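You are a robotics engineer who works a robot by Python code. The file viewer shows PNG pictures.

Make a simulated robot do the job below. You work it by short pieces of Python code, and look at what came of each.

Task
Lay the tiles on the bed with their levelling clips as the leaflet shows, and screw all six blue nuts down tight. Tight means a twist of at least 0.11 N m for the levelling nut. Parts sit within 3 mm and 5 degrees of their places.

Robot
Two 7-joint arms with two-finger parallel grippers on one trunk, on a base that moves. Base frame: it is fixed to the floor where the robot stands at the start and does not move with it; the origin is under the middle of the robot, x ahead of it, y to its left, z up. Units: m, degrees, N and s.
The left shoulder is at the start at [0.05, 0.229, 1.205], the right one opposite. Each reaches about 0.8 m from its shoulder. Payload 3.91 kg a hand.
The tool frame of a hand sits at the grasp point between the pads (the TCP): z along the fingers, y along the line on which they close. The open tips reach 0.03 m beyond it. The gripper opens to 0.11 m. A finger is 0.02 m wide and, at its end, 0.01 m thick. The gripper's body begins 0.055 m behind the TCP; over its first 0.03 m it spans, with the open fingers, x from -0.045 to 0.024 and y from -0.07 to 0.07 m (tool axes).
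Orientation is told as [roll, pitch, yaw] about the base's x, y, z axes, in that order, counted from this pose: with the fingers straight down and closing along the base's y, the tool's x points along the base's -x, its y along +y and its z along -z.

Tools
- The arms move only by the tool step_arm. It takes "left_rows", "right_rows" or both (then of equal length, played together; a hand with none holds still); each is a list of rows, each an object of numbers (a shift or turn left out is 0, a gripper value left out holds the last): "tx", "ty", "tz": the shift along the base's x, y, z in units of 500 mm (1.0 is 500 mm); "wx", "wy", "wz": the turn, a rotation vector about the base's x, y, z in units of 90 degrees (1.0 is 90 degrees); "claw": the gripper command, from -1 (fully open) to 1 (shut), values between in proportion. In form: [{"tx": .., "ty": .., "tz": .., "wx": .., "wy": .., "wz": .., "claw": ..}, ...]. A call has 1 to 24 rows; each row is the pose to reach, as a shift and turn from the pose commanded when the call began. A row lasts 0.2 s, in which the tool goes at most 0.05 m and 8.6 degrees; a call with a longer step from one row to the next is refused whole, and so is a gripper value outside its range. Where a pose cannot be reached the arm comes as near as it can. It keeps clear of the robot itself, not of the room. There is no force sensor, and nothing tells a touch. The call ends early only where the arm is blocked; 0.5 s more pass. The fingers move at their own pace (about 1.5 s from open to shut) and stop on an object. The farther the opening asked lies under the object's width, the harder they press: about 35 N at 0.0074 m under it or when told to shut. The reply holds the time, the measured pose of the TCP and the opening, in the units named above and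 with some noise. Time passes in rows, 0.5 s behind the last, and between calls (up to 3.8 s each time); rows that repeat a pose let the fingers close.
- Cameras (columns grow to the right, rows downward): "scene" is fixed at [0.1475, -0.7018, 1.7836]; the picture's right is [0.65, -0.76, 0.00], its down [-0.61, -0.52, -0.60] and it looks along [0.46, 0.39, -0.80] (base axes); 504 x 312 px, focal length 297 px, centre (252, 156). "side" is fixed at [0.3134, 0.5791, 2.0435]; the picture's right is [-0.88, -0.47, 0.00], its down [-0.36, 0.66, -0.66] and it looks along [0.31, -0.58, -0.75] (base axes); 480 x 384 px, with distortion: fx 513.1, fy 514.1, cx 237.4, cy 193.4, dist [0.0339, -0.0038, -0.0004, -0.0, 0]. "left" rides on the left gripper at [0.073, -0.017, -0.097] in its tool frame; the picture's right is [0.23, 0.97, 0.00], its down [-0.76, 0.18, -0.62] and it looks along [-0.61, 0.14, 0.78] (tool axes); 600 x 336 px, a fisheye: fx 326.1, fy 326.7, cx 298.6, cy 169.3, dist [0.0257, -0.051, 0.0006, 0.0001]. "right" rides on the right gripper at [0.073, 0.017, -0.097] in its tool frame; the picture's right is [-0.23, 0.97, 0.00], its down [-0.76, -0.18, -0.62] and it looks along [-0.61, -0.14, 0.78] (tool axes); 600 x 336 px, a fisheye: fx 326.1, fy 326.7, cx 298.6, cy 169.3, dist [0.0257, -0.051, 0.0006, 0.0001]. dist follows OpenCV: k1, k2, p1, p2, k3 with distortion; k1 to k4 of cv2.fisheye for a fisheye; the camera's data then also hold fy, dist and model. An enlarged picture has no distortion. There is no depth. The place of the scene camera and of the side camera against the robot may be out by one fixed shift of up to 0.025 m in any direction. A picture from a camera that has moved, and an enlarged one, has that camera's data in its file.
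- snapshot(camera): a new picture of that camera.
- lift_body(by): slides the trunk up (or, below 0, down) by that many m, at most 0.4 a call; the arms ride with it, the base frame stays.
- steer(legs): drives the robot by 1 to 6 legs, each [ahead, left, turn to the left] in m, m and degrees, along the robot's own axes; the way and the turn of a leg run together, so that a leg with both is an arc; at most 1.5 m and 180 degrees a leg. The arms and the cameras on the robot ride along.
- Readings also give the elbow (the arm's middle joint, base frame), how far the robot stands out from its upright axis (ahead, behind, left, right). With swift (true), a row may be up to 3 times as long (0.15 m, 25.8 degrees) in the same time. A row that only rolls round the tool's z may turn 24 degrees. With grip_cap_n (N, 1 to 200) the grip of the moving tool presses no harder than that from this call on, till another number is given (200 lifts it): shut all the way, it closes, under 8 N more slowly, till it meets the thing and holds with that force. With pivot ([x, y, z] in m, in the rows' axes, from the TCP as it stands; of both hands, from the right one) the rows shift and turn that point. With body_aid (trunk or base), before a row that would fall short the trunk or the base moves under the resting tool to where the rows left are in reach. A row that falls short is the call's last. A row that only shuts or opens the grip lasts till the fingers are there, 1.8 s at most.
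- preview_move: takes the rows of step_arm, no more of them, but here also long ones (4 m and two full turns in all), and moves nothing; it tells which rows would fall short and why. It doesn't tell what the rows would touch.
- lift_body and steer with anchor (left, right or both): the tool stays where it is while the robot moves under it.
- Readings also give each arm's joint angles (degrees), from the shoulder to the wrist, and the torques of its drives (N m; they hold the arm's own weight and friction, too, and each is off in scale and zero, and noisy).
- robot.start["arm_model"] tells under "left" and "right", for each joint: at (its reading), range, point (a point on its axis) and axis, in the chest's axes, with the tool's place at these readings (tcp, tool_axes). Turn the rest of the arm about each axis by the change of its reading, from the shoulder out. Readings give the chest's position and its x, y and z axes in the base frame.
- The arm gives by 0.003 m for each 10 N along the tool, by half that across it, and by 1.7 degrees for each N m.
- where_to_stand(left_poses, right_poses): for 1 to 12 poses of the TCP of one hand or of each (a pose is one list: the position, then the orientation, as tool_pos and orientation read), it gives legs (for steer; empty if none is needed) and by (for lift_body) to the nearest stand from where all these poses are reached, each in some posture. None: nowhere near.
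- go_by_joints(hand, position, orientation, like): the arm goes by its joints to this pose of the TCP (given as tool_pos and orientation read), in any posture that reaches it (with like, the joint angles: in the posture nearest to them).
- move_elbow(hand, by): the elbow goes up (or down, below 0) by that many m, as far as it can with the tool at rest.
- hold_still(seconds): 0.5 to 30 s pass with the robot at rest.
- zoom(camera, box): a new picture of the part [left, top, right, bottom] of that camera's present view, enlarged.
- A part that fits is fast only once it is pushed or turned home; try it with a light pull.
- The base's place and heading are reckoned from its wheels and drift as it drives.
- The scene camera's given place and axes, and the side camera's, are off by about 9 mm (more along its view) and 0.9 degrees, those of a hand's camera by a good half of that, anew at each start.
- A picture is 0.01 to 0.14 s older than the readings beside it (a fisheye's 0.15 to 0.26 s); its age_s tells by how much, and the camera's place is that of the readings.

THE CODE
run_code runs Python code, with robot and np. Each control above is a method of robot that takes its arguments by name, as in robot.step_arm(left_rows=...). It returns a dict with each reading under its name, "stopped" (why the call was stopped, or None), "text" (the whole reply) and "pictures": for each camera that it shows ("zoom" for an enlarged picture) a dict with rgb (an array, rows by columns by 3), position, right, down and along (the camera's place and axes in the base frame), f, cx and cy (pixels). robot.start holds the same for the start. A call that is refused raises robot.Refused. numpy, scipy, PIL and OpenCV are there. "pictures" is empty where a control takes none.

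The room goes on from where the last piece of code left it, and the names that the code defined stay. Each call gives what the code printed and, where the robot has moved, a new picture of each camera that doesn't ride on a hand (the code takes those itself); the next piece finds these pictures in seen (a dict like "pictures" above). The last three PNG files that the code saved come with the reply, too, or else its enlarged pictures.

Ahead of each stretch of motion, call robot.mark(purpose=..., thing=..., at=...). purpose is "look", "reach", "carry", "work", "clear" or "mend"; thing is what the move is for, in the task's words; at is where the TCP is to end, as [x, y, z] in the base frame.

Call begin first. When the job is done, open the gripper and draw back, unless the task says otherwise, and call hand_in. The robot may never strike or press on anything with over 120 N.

Request:
begin()

```text
The code runs in /workdir/runs/start0.
time_s: 0.0
left_tool_pos: [0.3519, 0.0032, 1.2076]
left_orientation: [0.1, 0.0, 0.1]
left_width: 0.11
left_joint angles: [115.6, 16.2, -82.1, 99.6, -62.9, 99.8, -92.4]
left_joint torques: [10.82, 1.63, 5.75, -2.46, -0.05, -0.06, -0.1]
left_elbow: [0.3242, 0.2965, 1.3382]
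right_tool_pos: [0.2496, -0.3336, 1.2413]
right_orientation: [0.0, 0.0, -0.1]
right_width: 0.1099
right_joint angles: [21.4, 117.3, 15.6, 124.6, -45.9, 103.4, -141.5]
right_joint torques: [3.03, 7.21, 3.72, -3.96, -0.04, 0.01, -0.02]
right_elbow: [0.0166, -0.5021, 1.3519]
trunk travel left (down, up): [-0.425, 0.078]
robot x, y, heading: [-0.0014, -0.0042, -0.1]
stands out: [0.401, 0.295, 0.35, 0.576]
chest position: [0.0001, -0.0008, 1.2047]
chest axes: [[1.0, 0.0, 0.0], [0.0, 1.0, 0.0], [0.0, 0.0, 1.0]]
at 0 s; pictures: scene, side
```

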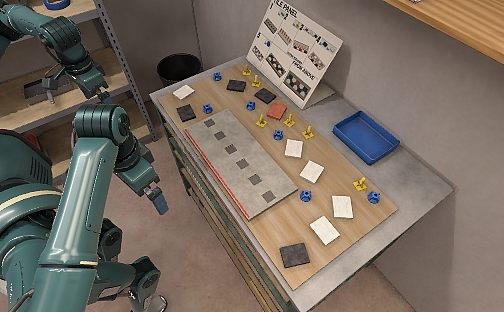

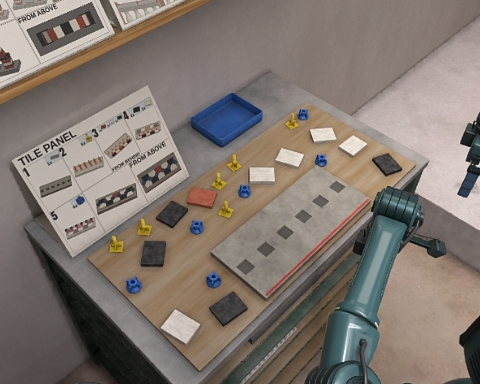

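```python
from PIL import Image
import json
print(robot.start.keys())
print(robot.start['arm_model'])
def save(p,name,scale=1):
    im=Image.fromarray(p['rgb'])
    if scale!=1: im=im.resize((int(im.width*scale),int(im.height*scale)),Image.LANCZOS)
    im.save(name)
r=robot.zoom(camera='side',box=[0,80,200,260]); p=r['pictures']['zoom']; print(p['rgb'].shape); save(p,'a.png',2)
r=robot.zoom(camera='scene',box=[240,0,350,110]); p=r['pictures']['zoom']; print(p['rgb'].shape); save(p,'b.png',2)
print({k:v for k,v in p.items() if k!='rgb'})
```

```text
dict_keys(['stopped', 'text', 'time_s', 'left_tool_pos', 'left_orientation', 'left_width', 'left_joint angles', 'left_joint torques', 'left_elbow', 'right_tool_pos', 'right_orientation', 'right_width', 'right_joint angles', 'right_joint torques', 'right_elbow', 'trunk travel left (down, up)', 'robot x, y, heading', 'stands out', 'chest position', 'chest axes', 'pictures', 'arm_model'])
{'left': {'at': [115.56, 16.15, -82.06, 99.62, -62.88, 99.81, -92.36], 'range': [[-66.0, 170.0], [-23.0, 147.0], [-147.0, 147.0], [2.0, 144.0], [-164.0, 164.0], [-115.0, 115.0], [-172.0, 172.0]], 'point': [[0.05, 0.1646, 0.0], [0.05, 0.229, 0.0], [0.1306, 0.2549, 0.0385], [0.3224, 0.2962, 0.1334], [0.3441, 0.204, 0.1588], [0.3526, 0.0032, 0.1936], [0.3526, 0.0032, 0.1386]], 'axis': [[0.0, -1.0, 0.0], [-0.4315, 0.0, 0.9021], [-0.8665, -0.2782, -0.4145], [0.4621, -0.1327, -0.8769], [-0.0415, 0.9844, -0.1709], [0.9991, 0.0422, 0.0002], [-0.0002, 0.0005, 1.0]], 'slides': [False, False, False, False, False, False, False], 'tcp': [0.3526, 0.0031, 0.0036], 'tool_axes': [[-1.0, -0.001, -0.0002], [-0.001, 1.0, -0.0005], [0.0002, -0.0005, -1.0]]}, 'right': {'at': [21.43, 117.29, 15.57, 124.57, -45.89, 103.38, -141.53], 'range': [[-66.0, 170.0], [-23.0, 147.0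], [-147.0, 147.0], [2.0, 144.0], [-164.0, 164.0], [-115.0, 115.0], [-172.0, 172.0]], 'point': [[0.05, -0.1646, 0.0], [0.05, -0.229, 0.0], [0.0344, -0.3117, 0.0397], [0.0143, -0.502, 0.1438], [0.0938, -0.4571, 0.1794], [0.2492, -0.3336, 0.2265], [0.2491, -0.3336, 0.1715]], 'axis': [[0.0, -1.0, 0.0], [-0.9309, 0.0, -0.3654], [-0.1675, -0.8887, 0.4268], [-0.5626, 0.4416, 0.6989], [0.7617, 0.6056, 0.2305], [-0.6224, 0.7827, 0.0002], [-0.0009, -0.0004, -1.0]], 'slides': [False, False, False, False, False, False, False], 'tcp': [0.249, -0.3337, 0.0365], 'tool_axes': [[-1.0, -0.0005, 0.0009], [-0.0005, 1.0, -0.0004], [-0.0009, -0.0004, -1.0]]}}
(384, 480, 3)
(312, 504, 3)
{'position': array([ 0.1475, -0.7018,  1.7836]), 'right': array([ 0.6474, -0.7621,  0.    ]), 'down': array([-0.6094, -0.5177, -0.6005]), 'along': array([ 0.4577,  0.3888, -0.7996]), 'f': 841.2, 'cx': 130.0, 'cy': 442.5, 'age_s': 0.125}
at 0 s; pictures: a.png, b.png
```

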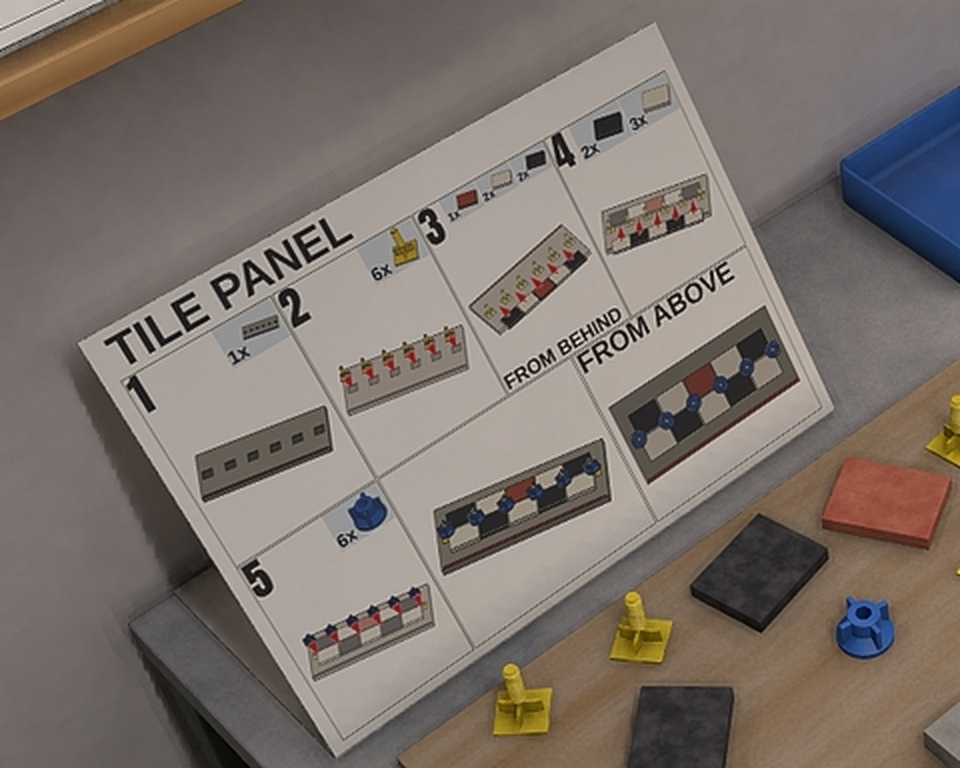

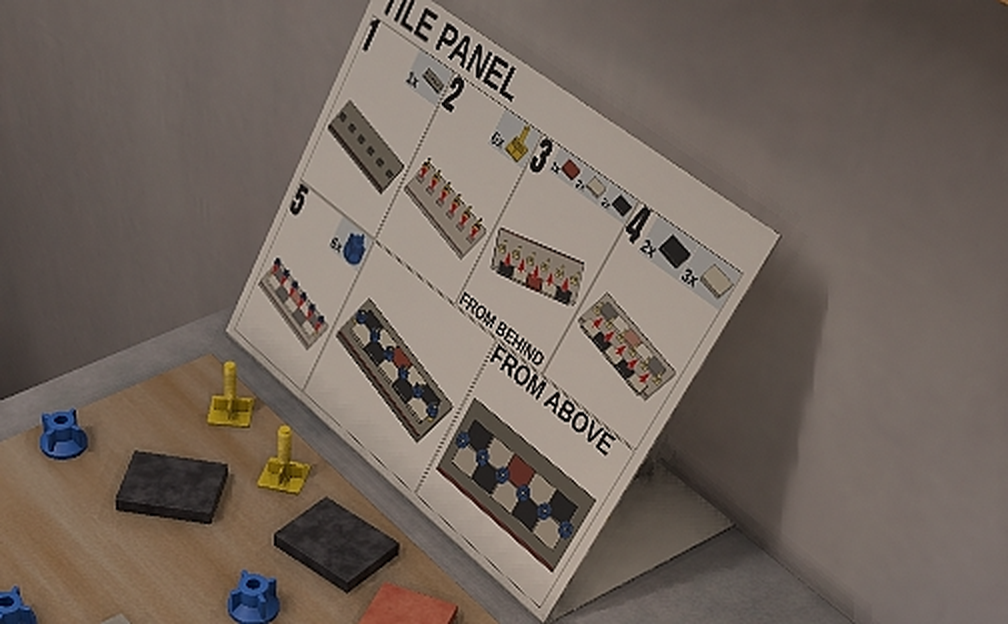

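```python
def Z(cam,box,name,scale=2):
    r=robot.zoom(camera=cam,box=list(box)); p=r['pictures']['zoom']; save(p,name,scale); return p
p=Z('side',[125,145,195,201],'a.png',2.5)
p=Z('side',[95,95,175,159],'b.png',2.5)
p=Z('side',[35,120,115,184],'c.png',2.5)
```

```text
at 0 s; pictures: a.png, b.png, c.png
```

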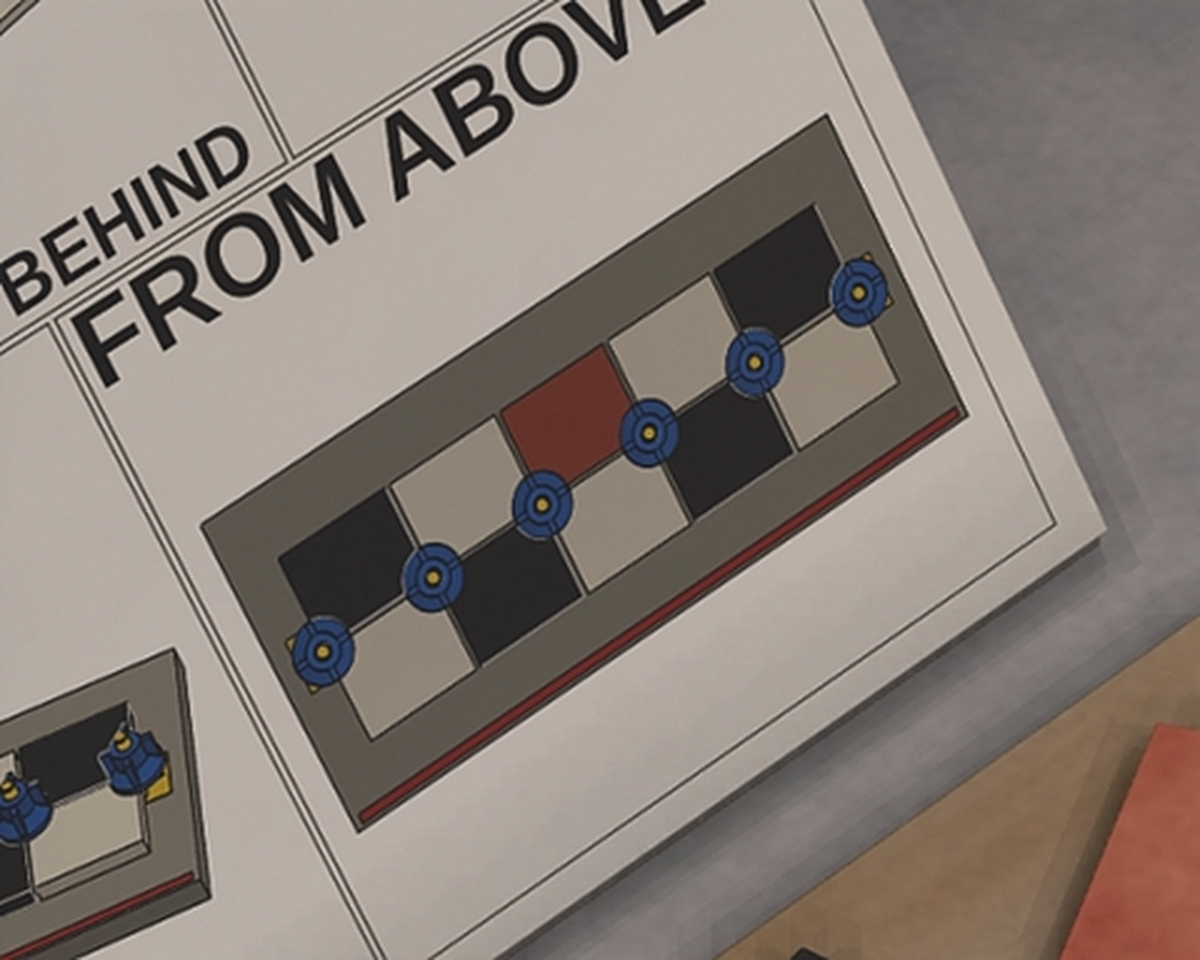

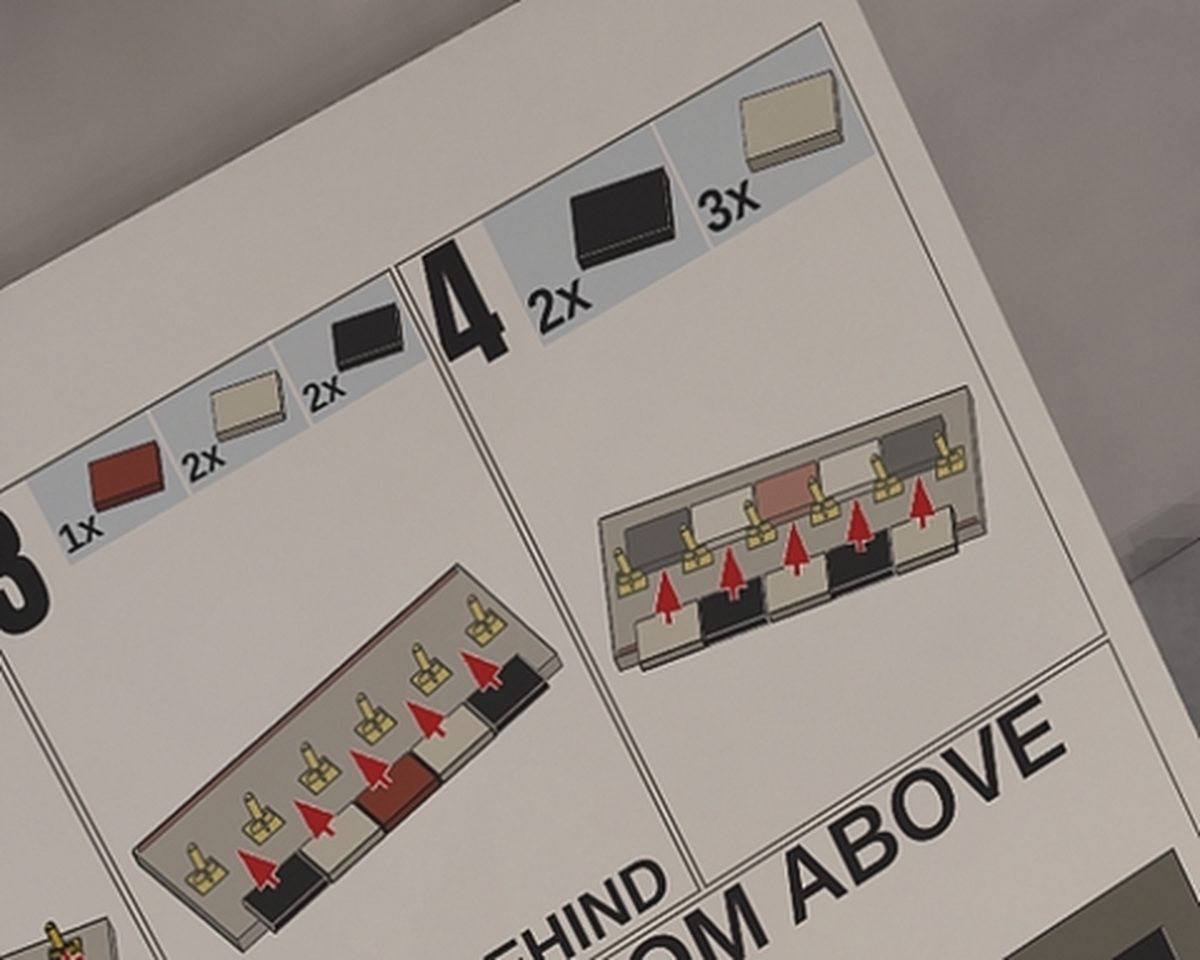

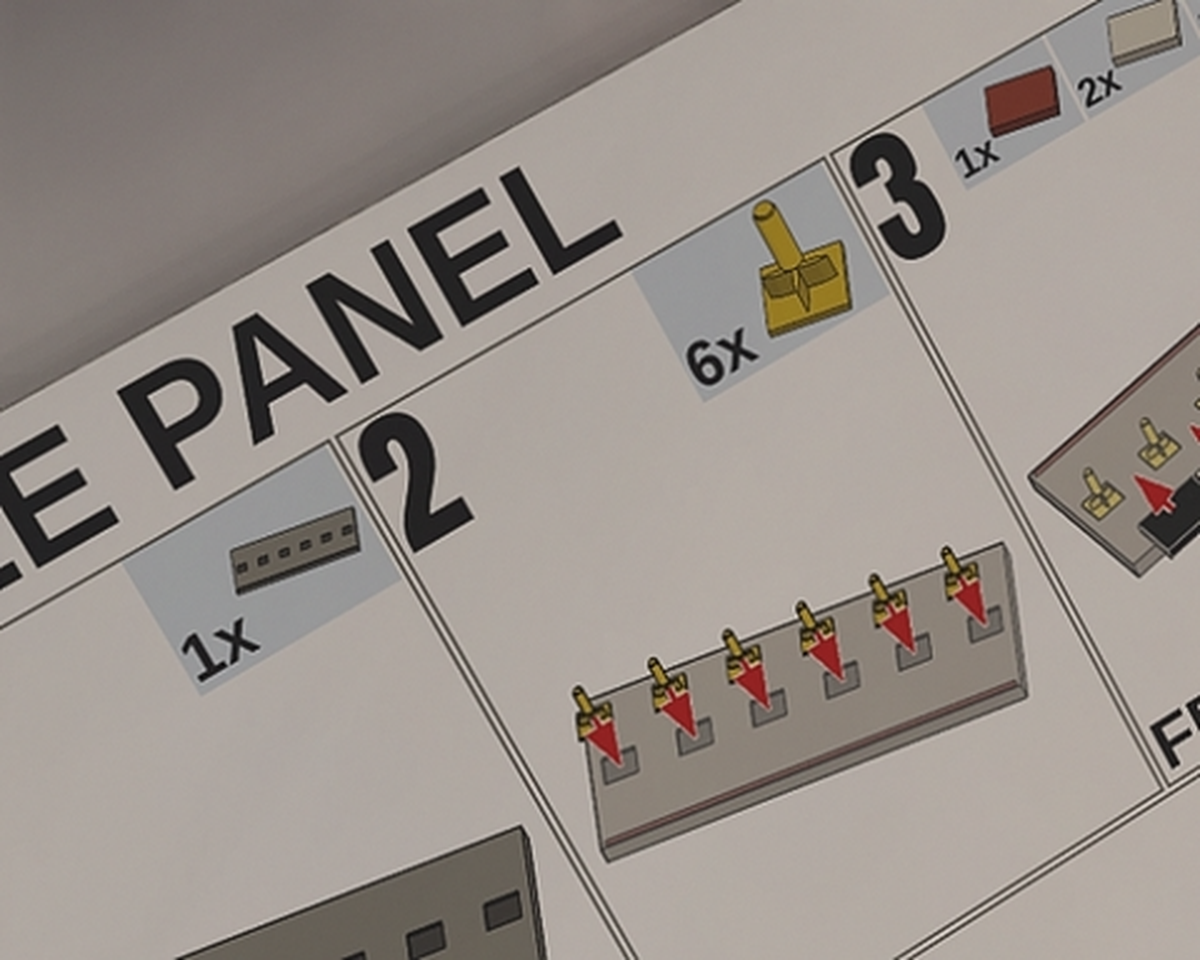

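```python
p=Z('side',[45,180,155,268],'a.png',2.5)
p=Z('side',[170,140,260,240],'b.png',2.5)
p=Z('side',[200,160,380,304],'c.png',2.5)
```

```text
at 0 s; pictures: a.png, b.png, c.png
```

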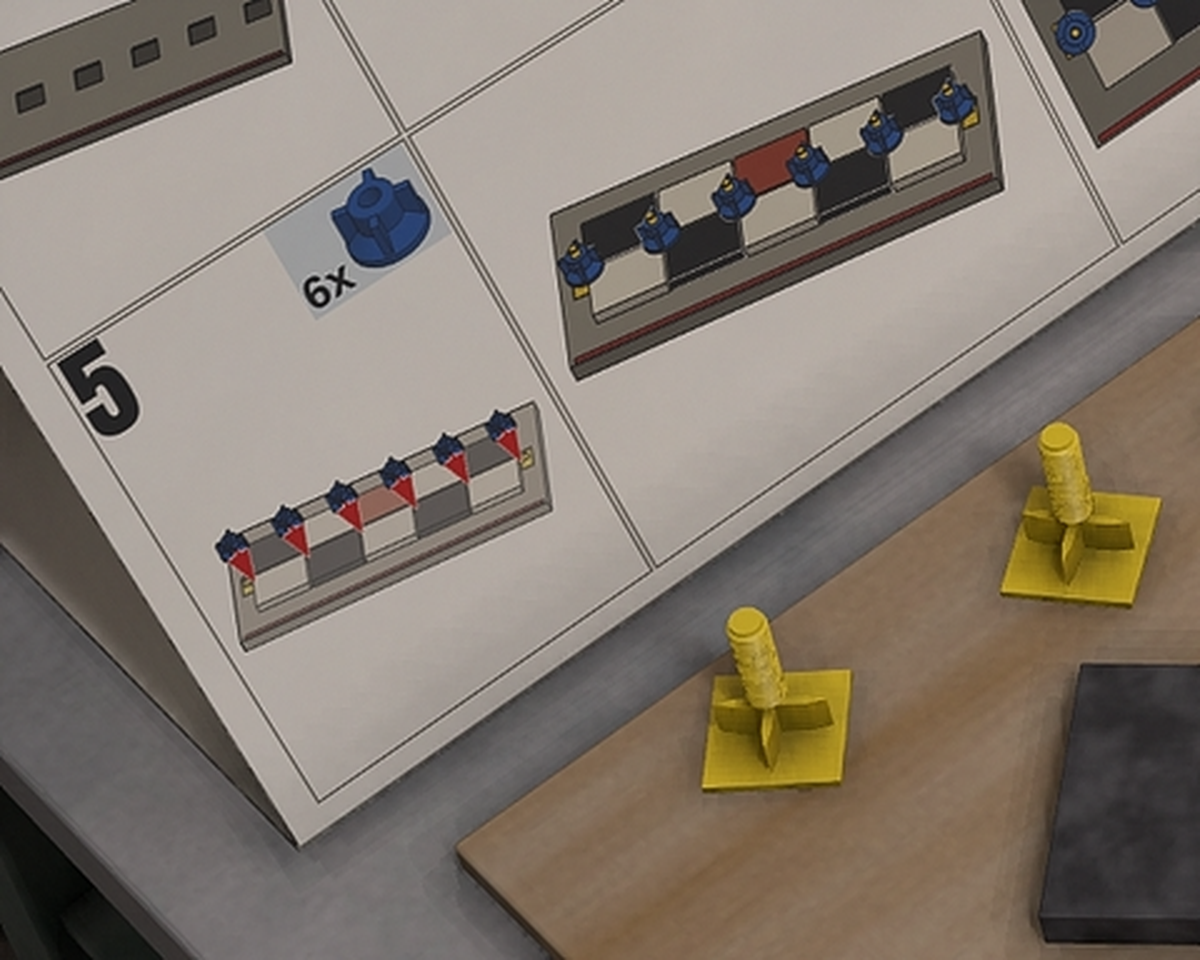

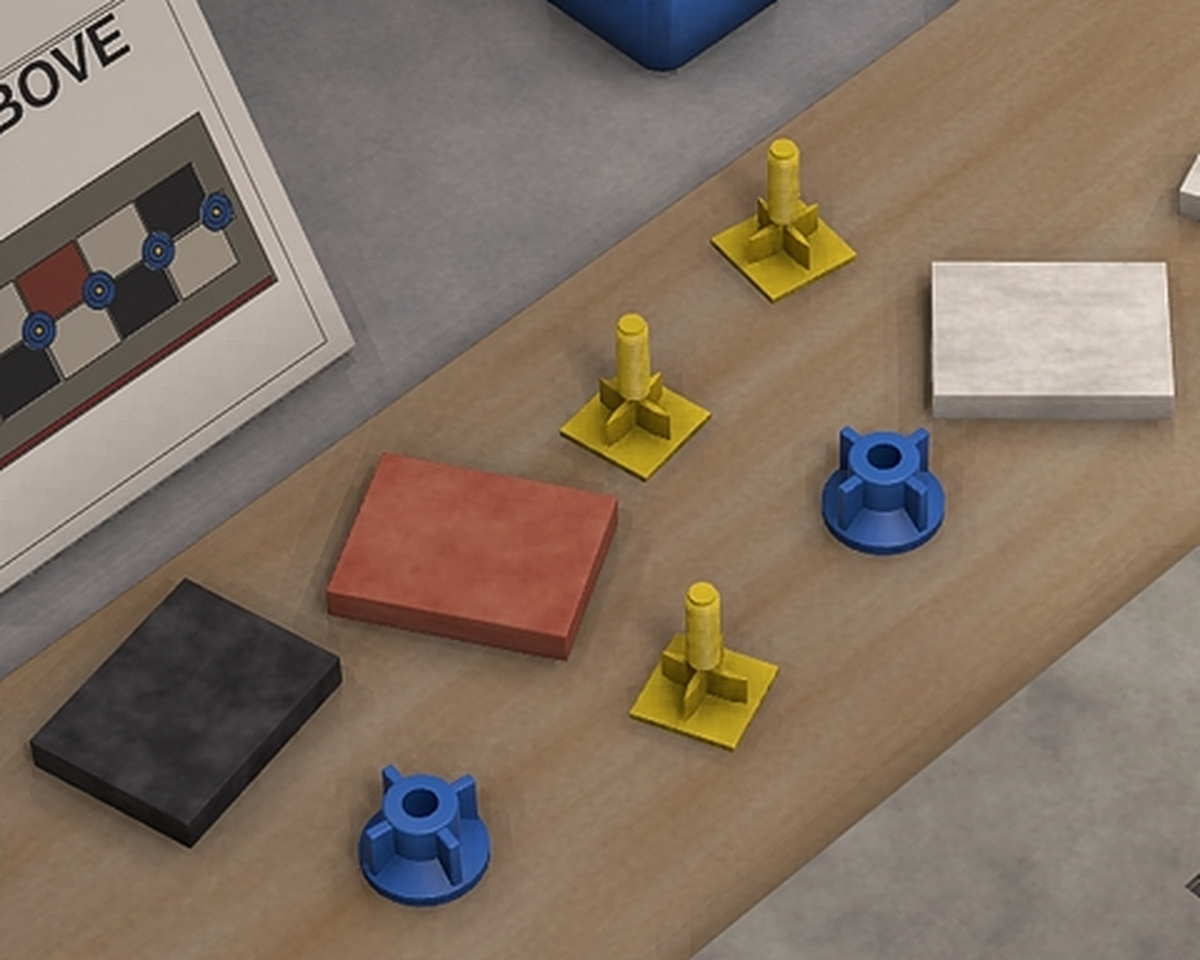

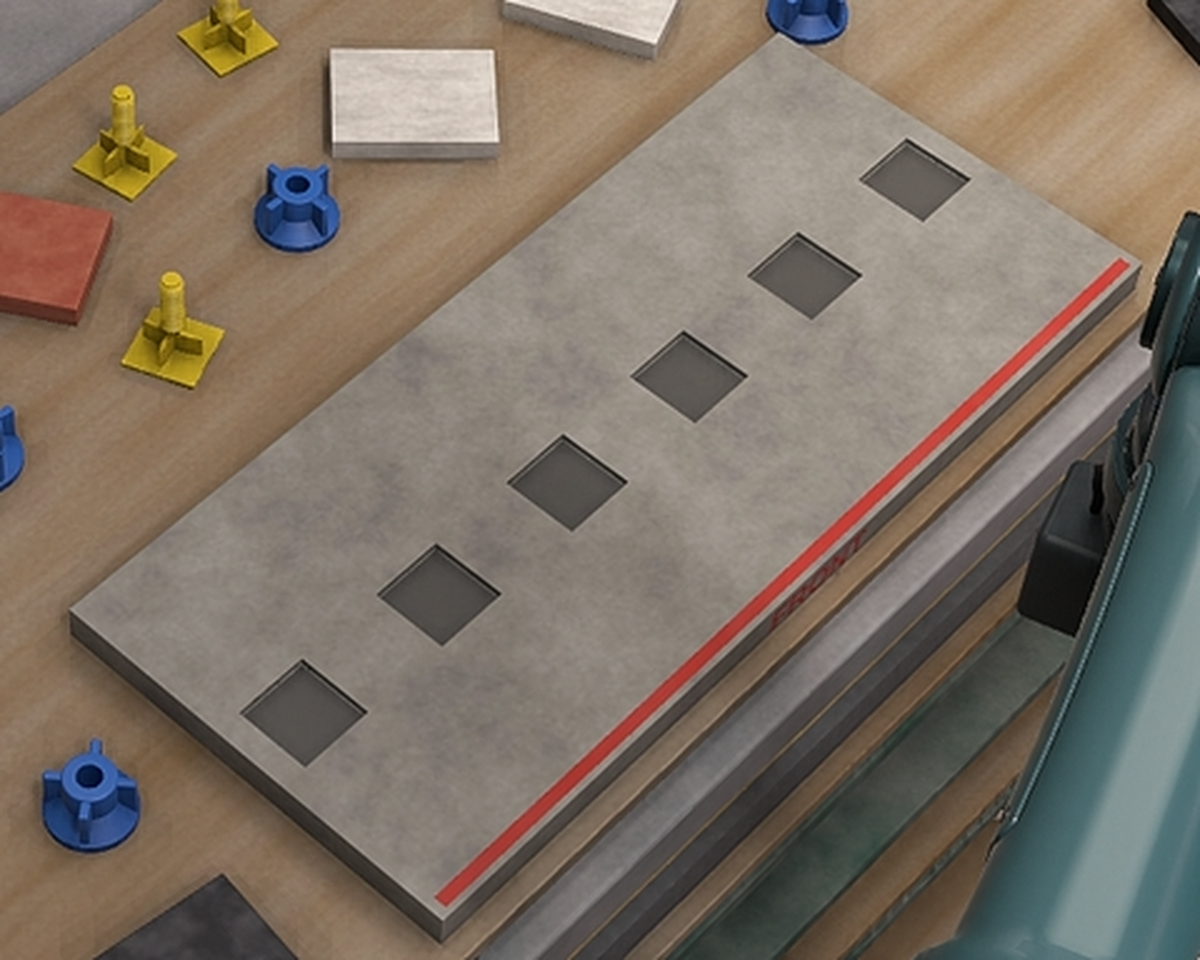

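```python
rl=robot.snapshot(camera='left'); rr=robot.snapshot(camera='right')
print(rl.keys())
pl=rl['pictures']['left']; pr=rr['pictures']['right']
print({k:v for k,v in pl.items() if k!='rgb'}); print({k:v for k,v in pr.items() if k!='rgb'})
im=np.vstack([pl['rgb'],pr['rgb']]); Image.fromarray(im).resize((1200,1344),Image.LANCZOS).save('a.png')
p=Z('scene',[140,40,470,300],'b.png',2.5)
print({k:v for k,v in robot.start['pictures']['side'].items() if k!='rgb'})
```

```text
dict_keys(['stopped', 'text', 'taken', 'pictures'])
{'position': array([ 0.2792, -0.0134,  1.3062]), 'right': array([-0.2291,  0.9734, -0.001 ]), 'down': array([0.7609, 0.1798, 0.6235]), 'along': array([ 0.6071,  0.142 , -0.7818]), 'f': 326.1, 'cx': 298.6, 'cy': 169.3, 'fy': 326.7, 'dist': array([ 0.0257, -0.051 ,  0.0006,  0.0001]), 'model': 'fisheye', 'age_s': 0.18}
{'position': array([ 0.1772, -0.3161,  1.3382]), 'right': array([0.2275, 0.9737, 0.001 ]), 'down': array([ 0.761 , -0.1784,  0.6239]), 'along': array([ 0.6077, -0.1411, -0.7816]), 'f': 326.1, 'cx': 298.6, 'cy': 169.3, 'fy': 326.7, 'dist': array([ 0.0257, -0.051 ,  0.0006,  0.0001]), 'model': 'fisheye', 'age_s': 0.191}
{'position': array([0.3134, 0.5791, 2.0435]), 'right': array([-0.8816, -0.4721,  0.    ]), 'down': array([-0.3551,  0.6631, -0.6589]), 'along': array([ 0.3111, -0.5809, -0.7522]), 'f': 513.1, 'cx': 237.4, 'cy': 193.4, 'fy': 514.1, 'dist': array([ 0.0339, -0.0038, -0.0004, -0.    ,  0.    ]), 'model': 'radial', 'age_s': 0.13}
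at 0 s; pictures: a.png, b.png
```

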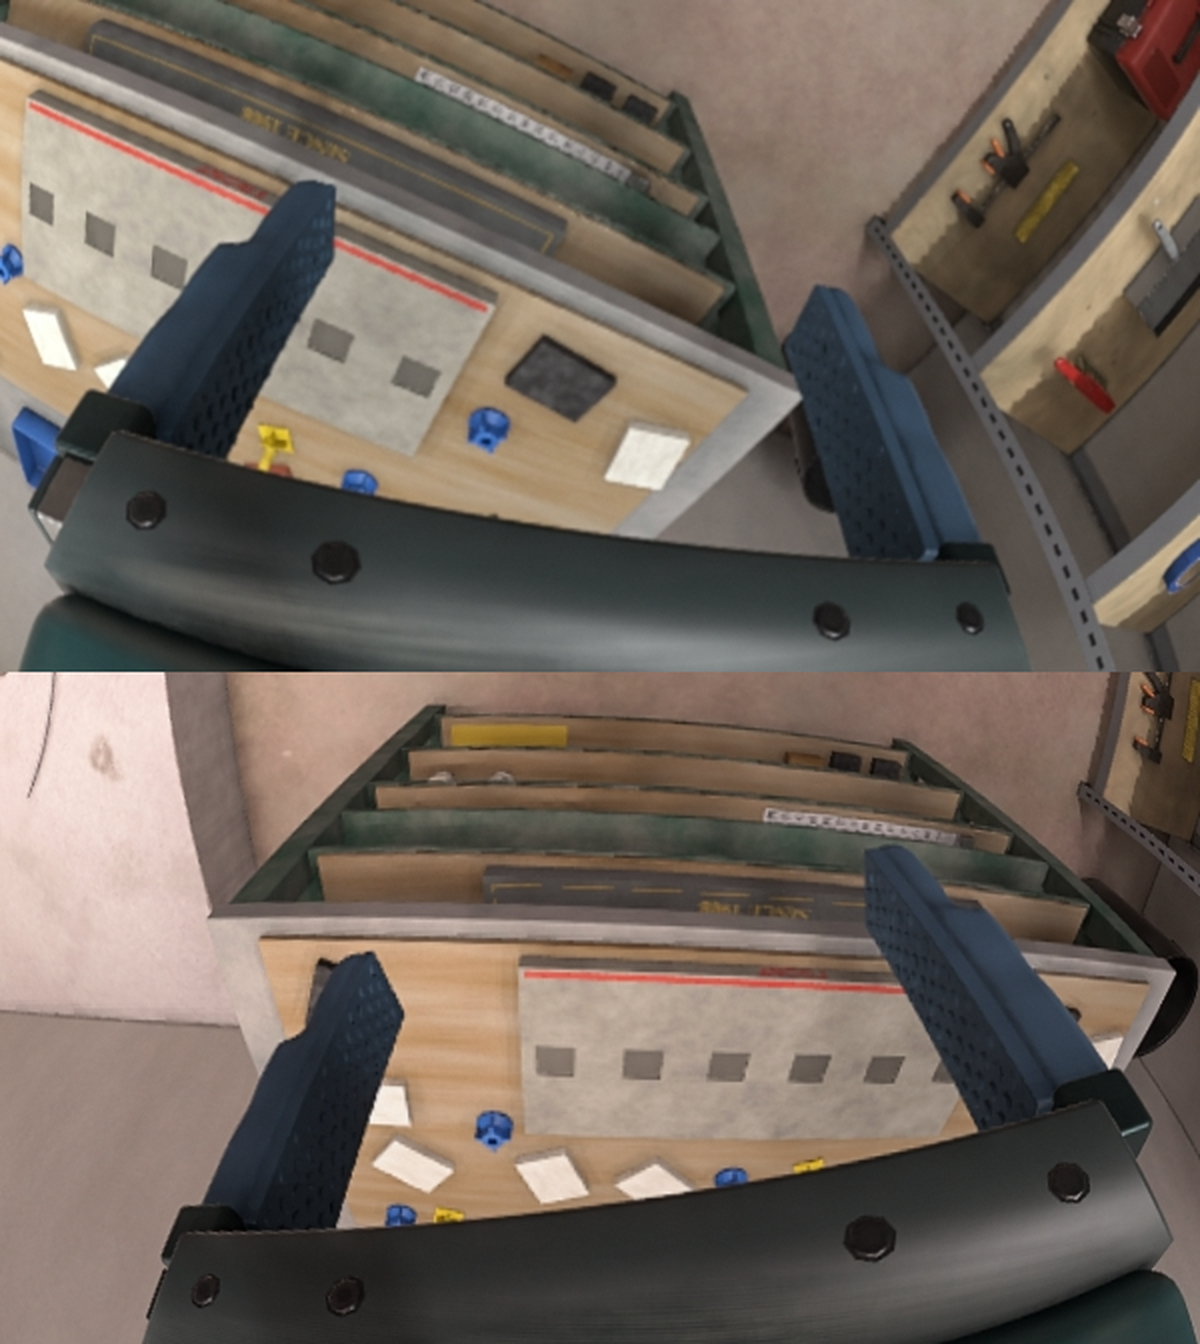

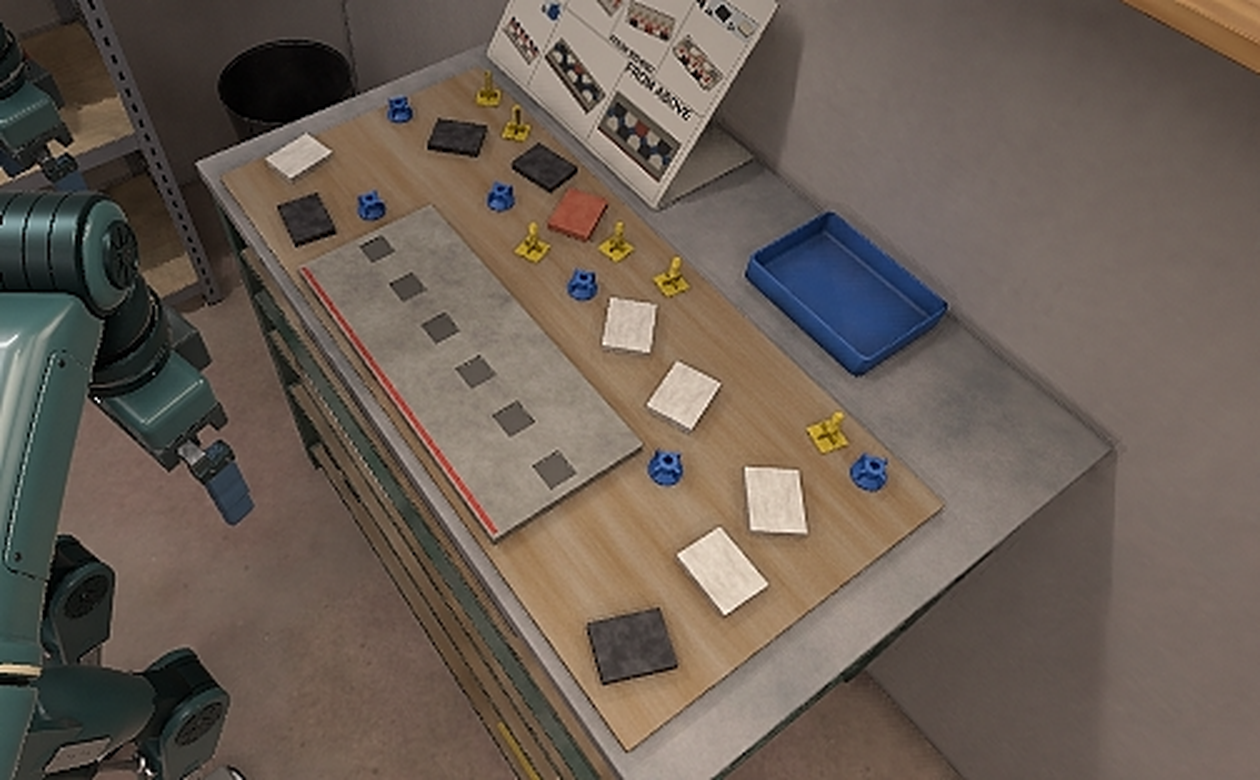

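```python
import cv2, pickle
from scipy.spatial.transform import Rotation as Rot
from scipy.optimize import least_squares
np.set_printoptions(precision=4,suppress=True,linewidth=160)
def camR(p): 
    M=np.array([p['right'],p['down'],p['along']],float).T
    U,_,Vt=np.linalg.svd(M); return U@Vt
def proj(p,X):
    X=np.atleast_2d(X); c=(X-p['position'])@camR(p)
    if p.get('model')=='fisheye':
        r=np.hypot(c[:,0],c[:,1]); th=np.arctan2(r,c[:,2]); k=p['dist']
        td=th*(1+k[0]*th**2+k[1]*th**4+k[2]*th**6+k[3]*th**8); s=td/np.maximum(r,1e-12)
        return np.c_[p['f']*c[:,0]*s+p['cx'],p['fy']*c[:,1]*s+p['cy']]
    x=c[:,0]/c[:,2]; y=c[:,1]/c[:,2]
    if p.get('model')=='radial':
        k=p['dist']; r2=x*x+y*y; g=1+k[0]*r2+k[1]*r2*r2+k[4]*r2**3
        x,y=x*g+2*k[2]*x*y+k[3]*(r2+2*x*x), y*g+k[2]*(r2+2*y*y)+2*k[3]*x*y
    return np.c_[p['f']*x+p['cx'],p.get('fy',p['f'])*y+p['cy']]
def ray(p,uv):
    uv=np.atleast_2d(np.array(uv,float)); x=(uv[:,0]-p['cx'])/p['f']; y=(uv[:,1]-p['cy'])/p.get('fy',p['f'])
    if p.get('model')=='fisheye':
        td=np.hypot(x,y); th=td.copy(); k=p['dist']
        for _ in range(30): th=td/(1+k[0]*th**2+k[1]*th**4+k[2]*th**6+k[3]*th**8)
        s=np.sin(th)/np.maximum(td,1e-12); d=np.c_[x*s,y*s,np.cos(th)]
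    else:
        if p.get('model')=='radial':
            u=cv2.undistortPoints(np.c_[x,y].reshape(-1,1,2),np.eye(3),np.array(p['dist'])).reshape(-1,2); x,y=u[:,0],u[:,1]
        d=np.c_[x,y,np.ones_like(x)]
    d=d@camR(p).T; return d/np.linalg.norm(d,axis=1,keepdims=True)
def onz(p,uv,z):
    d=ray(p,uv); t=(z-p['position'][2])/d[:,2]; return p['position']+d*t[:,None]
def tri(obs):
    A=np.zeros((3,3)); b=np.zeros(3)
    for p,uv in obs:
        d=ray(p,uv)[0]; M=np.eye(3)-np.outer(d,d); A+=M; b+=M@p['position']
    X=np.linalg.solve(A,b)
    return X,[np.linalg.norm(np.cross(X-p['position'],ray(p,uv)[0])) for p,uv in obs]
t=robot.zoom(camera='side',box=[200,160,280,224])['pictures']['zoom']; print({k:v for k,v in t.items() if k!='rgb'})
t=robot.zoom(camera='scene',box=[200,104,284,156])['pictures']['zoom']; print({k:v for k,v in t.items() if k!='rgb'})
t=robot.zoom(camera='left',box=[200,104,300,160])['pictures']['zoom']; print({k:v for k,v in t.items() if k!='rgb'}); save(t,'a.png',2)
t=robot.zoom(camera='right',box=[240,150,440,262])['pictures']['zoom']; print({k:v for k,v in t.items() if k!='rgb'}); save(t,'b.png',2)
```

```text
{'position': array([0.3134, 0.5791, 2.0435]), 'right': array([-0.8816, -0.4721,  0.    ]), 'down': array([-0.3551,  0.6631, -0.6589]), 'along': array([ 0.3111, -0.5809, -0.7522]), 'f': 3080.3, 'cx': 224.4, 'cy': 200.4, 'age_s': 0.13}
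{'position': array([ 0.1475, -0.7018,  1.7836]), 'right': array([ 0.6474, -0.7621,  0.    ]), 'down': array([-0.6094, -0.5177, -0.6005]), 'along': array([ 0.4577,  0.3888, -0.7996]), 'f': 1779.4, 'cx': 312.0, 'cy': 312.0, 'age_s': 0.125}
{'position': array([ 0.2792, -0.0134,  1.3062]), 'right': array([-0.2291,  0.9734, -0.001 ]), 'down': array([0.7609, 0.1798, 0.6235]), 'along': array([ 0.6071,  0.142 , -0.7818]), 'f': 1875.6, 'cx': 591.4, 'cy': 522.3, 'age_s': 0.18}
{'position': array([ 0.1772, -0.3161,  1.3382]), 'right': array([0.2275, 0.9737, 0.001 ]), 'down': array([ 0.761 , -0.1784,  0.6239]), 'along': array([ 0.6077, -0.1411, -0.7816]), 'f': 906.8, 'cx': 168.8, 'cy': 187.4, 'age_s': 0.191}
at 0 s; pictures: a.png, b.png
```

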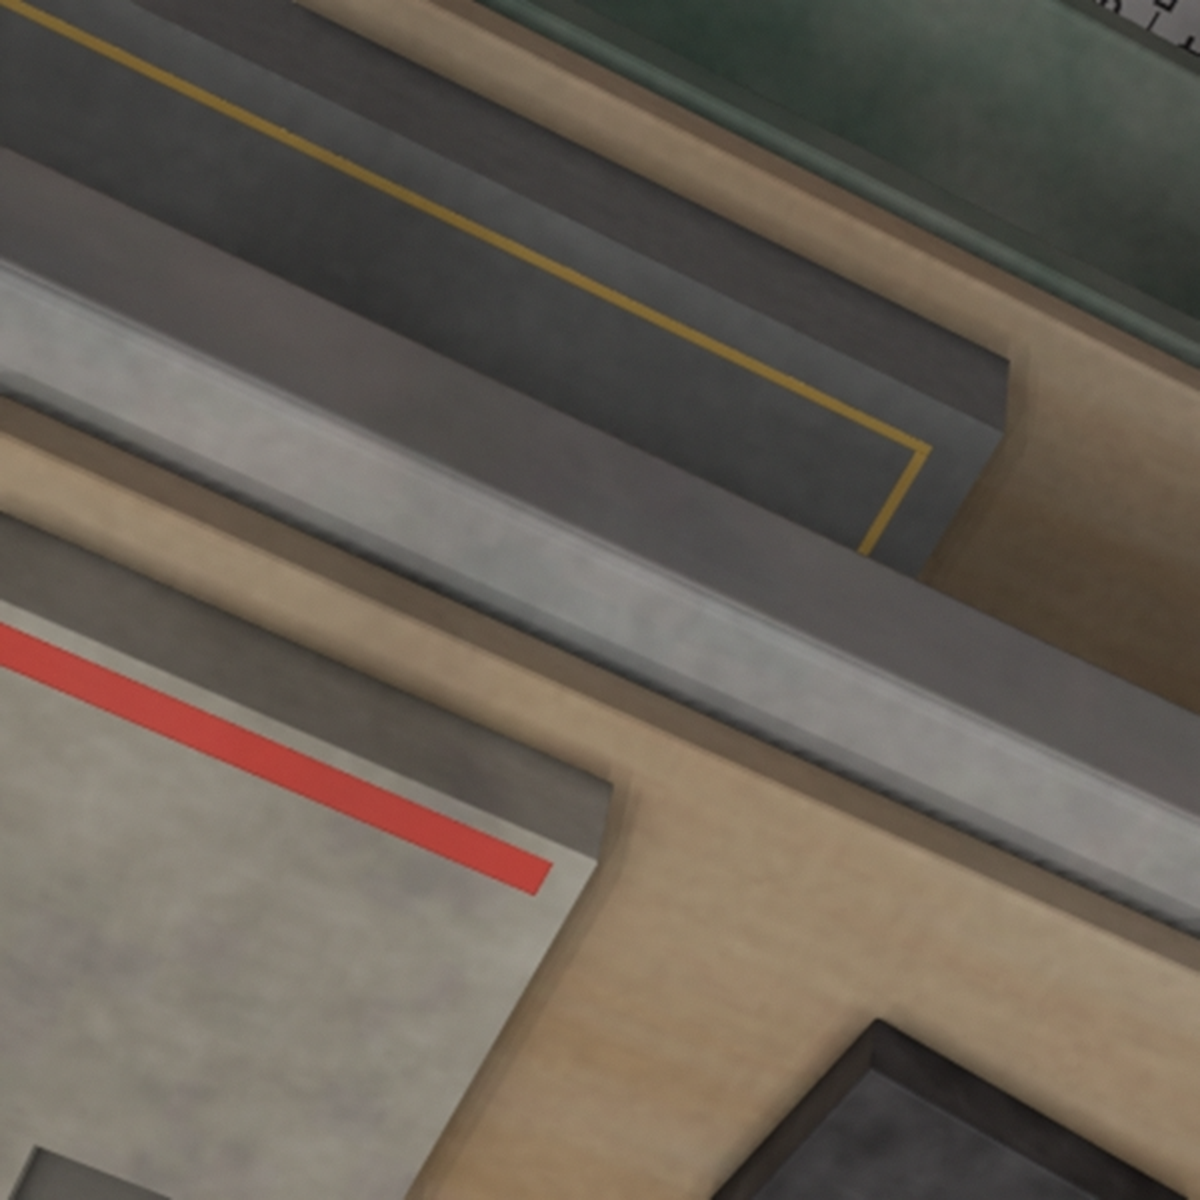

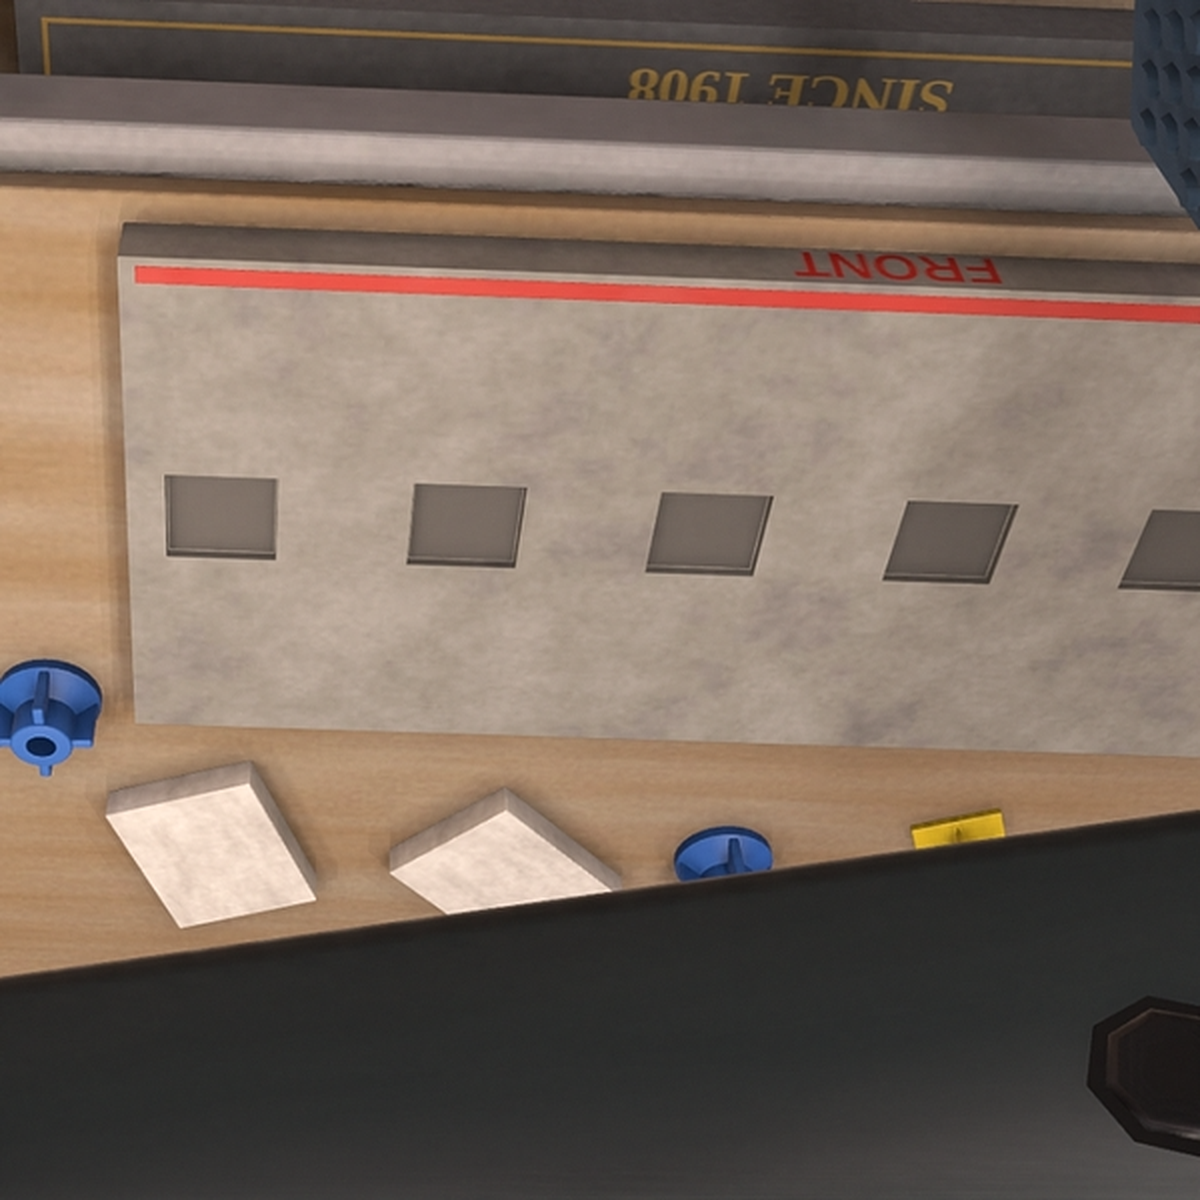

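```python
SIZE={'side':(480,384),'scene':(504,312),'left':(600,336),'right':(600,336)}
def zoomp(cam,box):
    return robot.zoom(camera=cam,box=[int(b) for b in box])['pictures']['zoom']
def mosaic(cam,box,f,step):
    # one big pinhole picture from several enlarged ones
    tiles=[]
    W,H=SIZE[cam]
    for y in range(box[1],box[3],step[1]-6):
        for x in range(box[0],box[2],step[0]-6):
            x0=min(x,W-step[0]); y0=min(y,H-step[1])
            tiles.append(zoomp(cam,[x0,y0,x0+step[0],y0+step[1]]))
    xs=[];ys=[]
    for t in tiles:
        h,w=t['rgb'].shape[:2]; xs+=[-t['cx']/t['f'],(w-t['cx'])/t['f']]; ys+=[-t['cy']/t['f'],(h-t['cy'])/t['f']]
    cx=-min(xs)*f; cy=-min(ys)*f; Wm=int((max(xs)-min(xs))*f); Hm=int((max(ys)-min(ys))*f)
    acc=np.zeros((Hm,Wm,3),np.float32); wt=np.zeros((Hm,Wm),np.float32)
    for t in tiles:
        s=f/t['f']; M=np.array([[s,0,cx-0.5-s*(t['cx']-0.5)],[0,s,cy-0.5-s*(t['cy']-0.5)]])
        h,w=t['rgb'].shape[:2]
        wy=np.minimum(np.arange(h),np.arange(h)[::-1]); wx=np.minimum(np.arange(w),np.arange(w)[::-1])
        ww=np.clip(np.minimum.outer(wy,wx)-1,0,20).astype(np.float32)
        a=cv2.warpAffine(t['rgb'].astype(np.float32),M,(Wm,Hm),flags=cv2.INTER_CUBIC); w2=cv2.warpAffine(ww,M,(Wm,Hm))
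        acc+=a*w2[...,None]; wt+=w2
    out=dict(tiles[0]); out.update(rgb=np.clip(acc/np.maximum(wt,1e-6)[...,None],0,255).astype(np.uint8),f=f,cx=cx,cy=cy)
    return out
import time; t0=time.time()
MS=mosaic('side',[80,95,425,375],3080,(80,64)); MC=mosaic('scene',[155,55,400,290],1780,(84,52))
print(time.time()-t0,MS['rgb'].shape,MC['rgb'].shape)
save(MS,'a.png',0.6); save(MC,'b.png',0.8)
```

```text
26.578253030776978 (1727, 2248, 3) (1542, 1908, 3)
at 0 s; pictures: a.png, b.png
```

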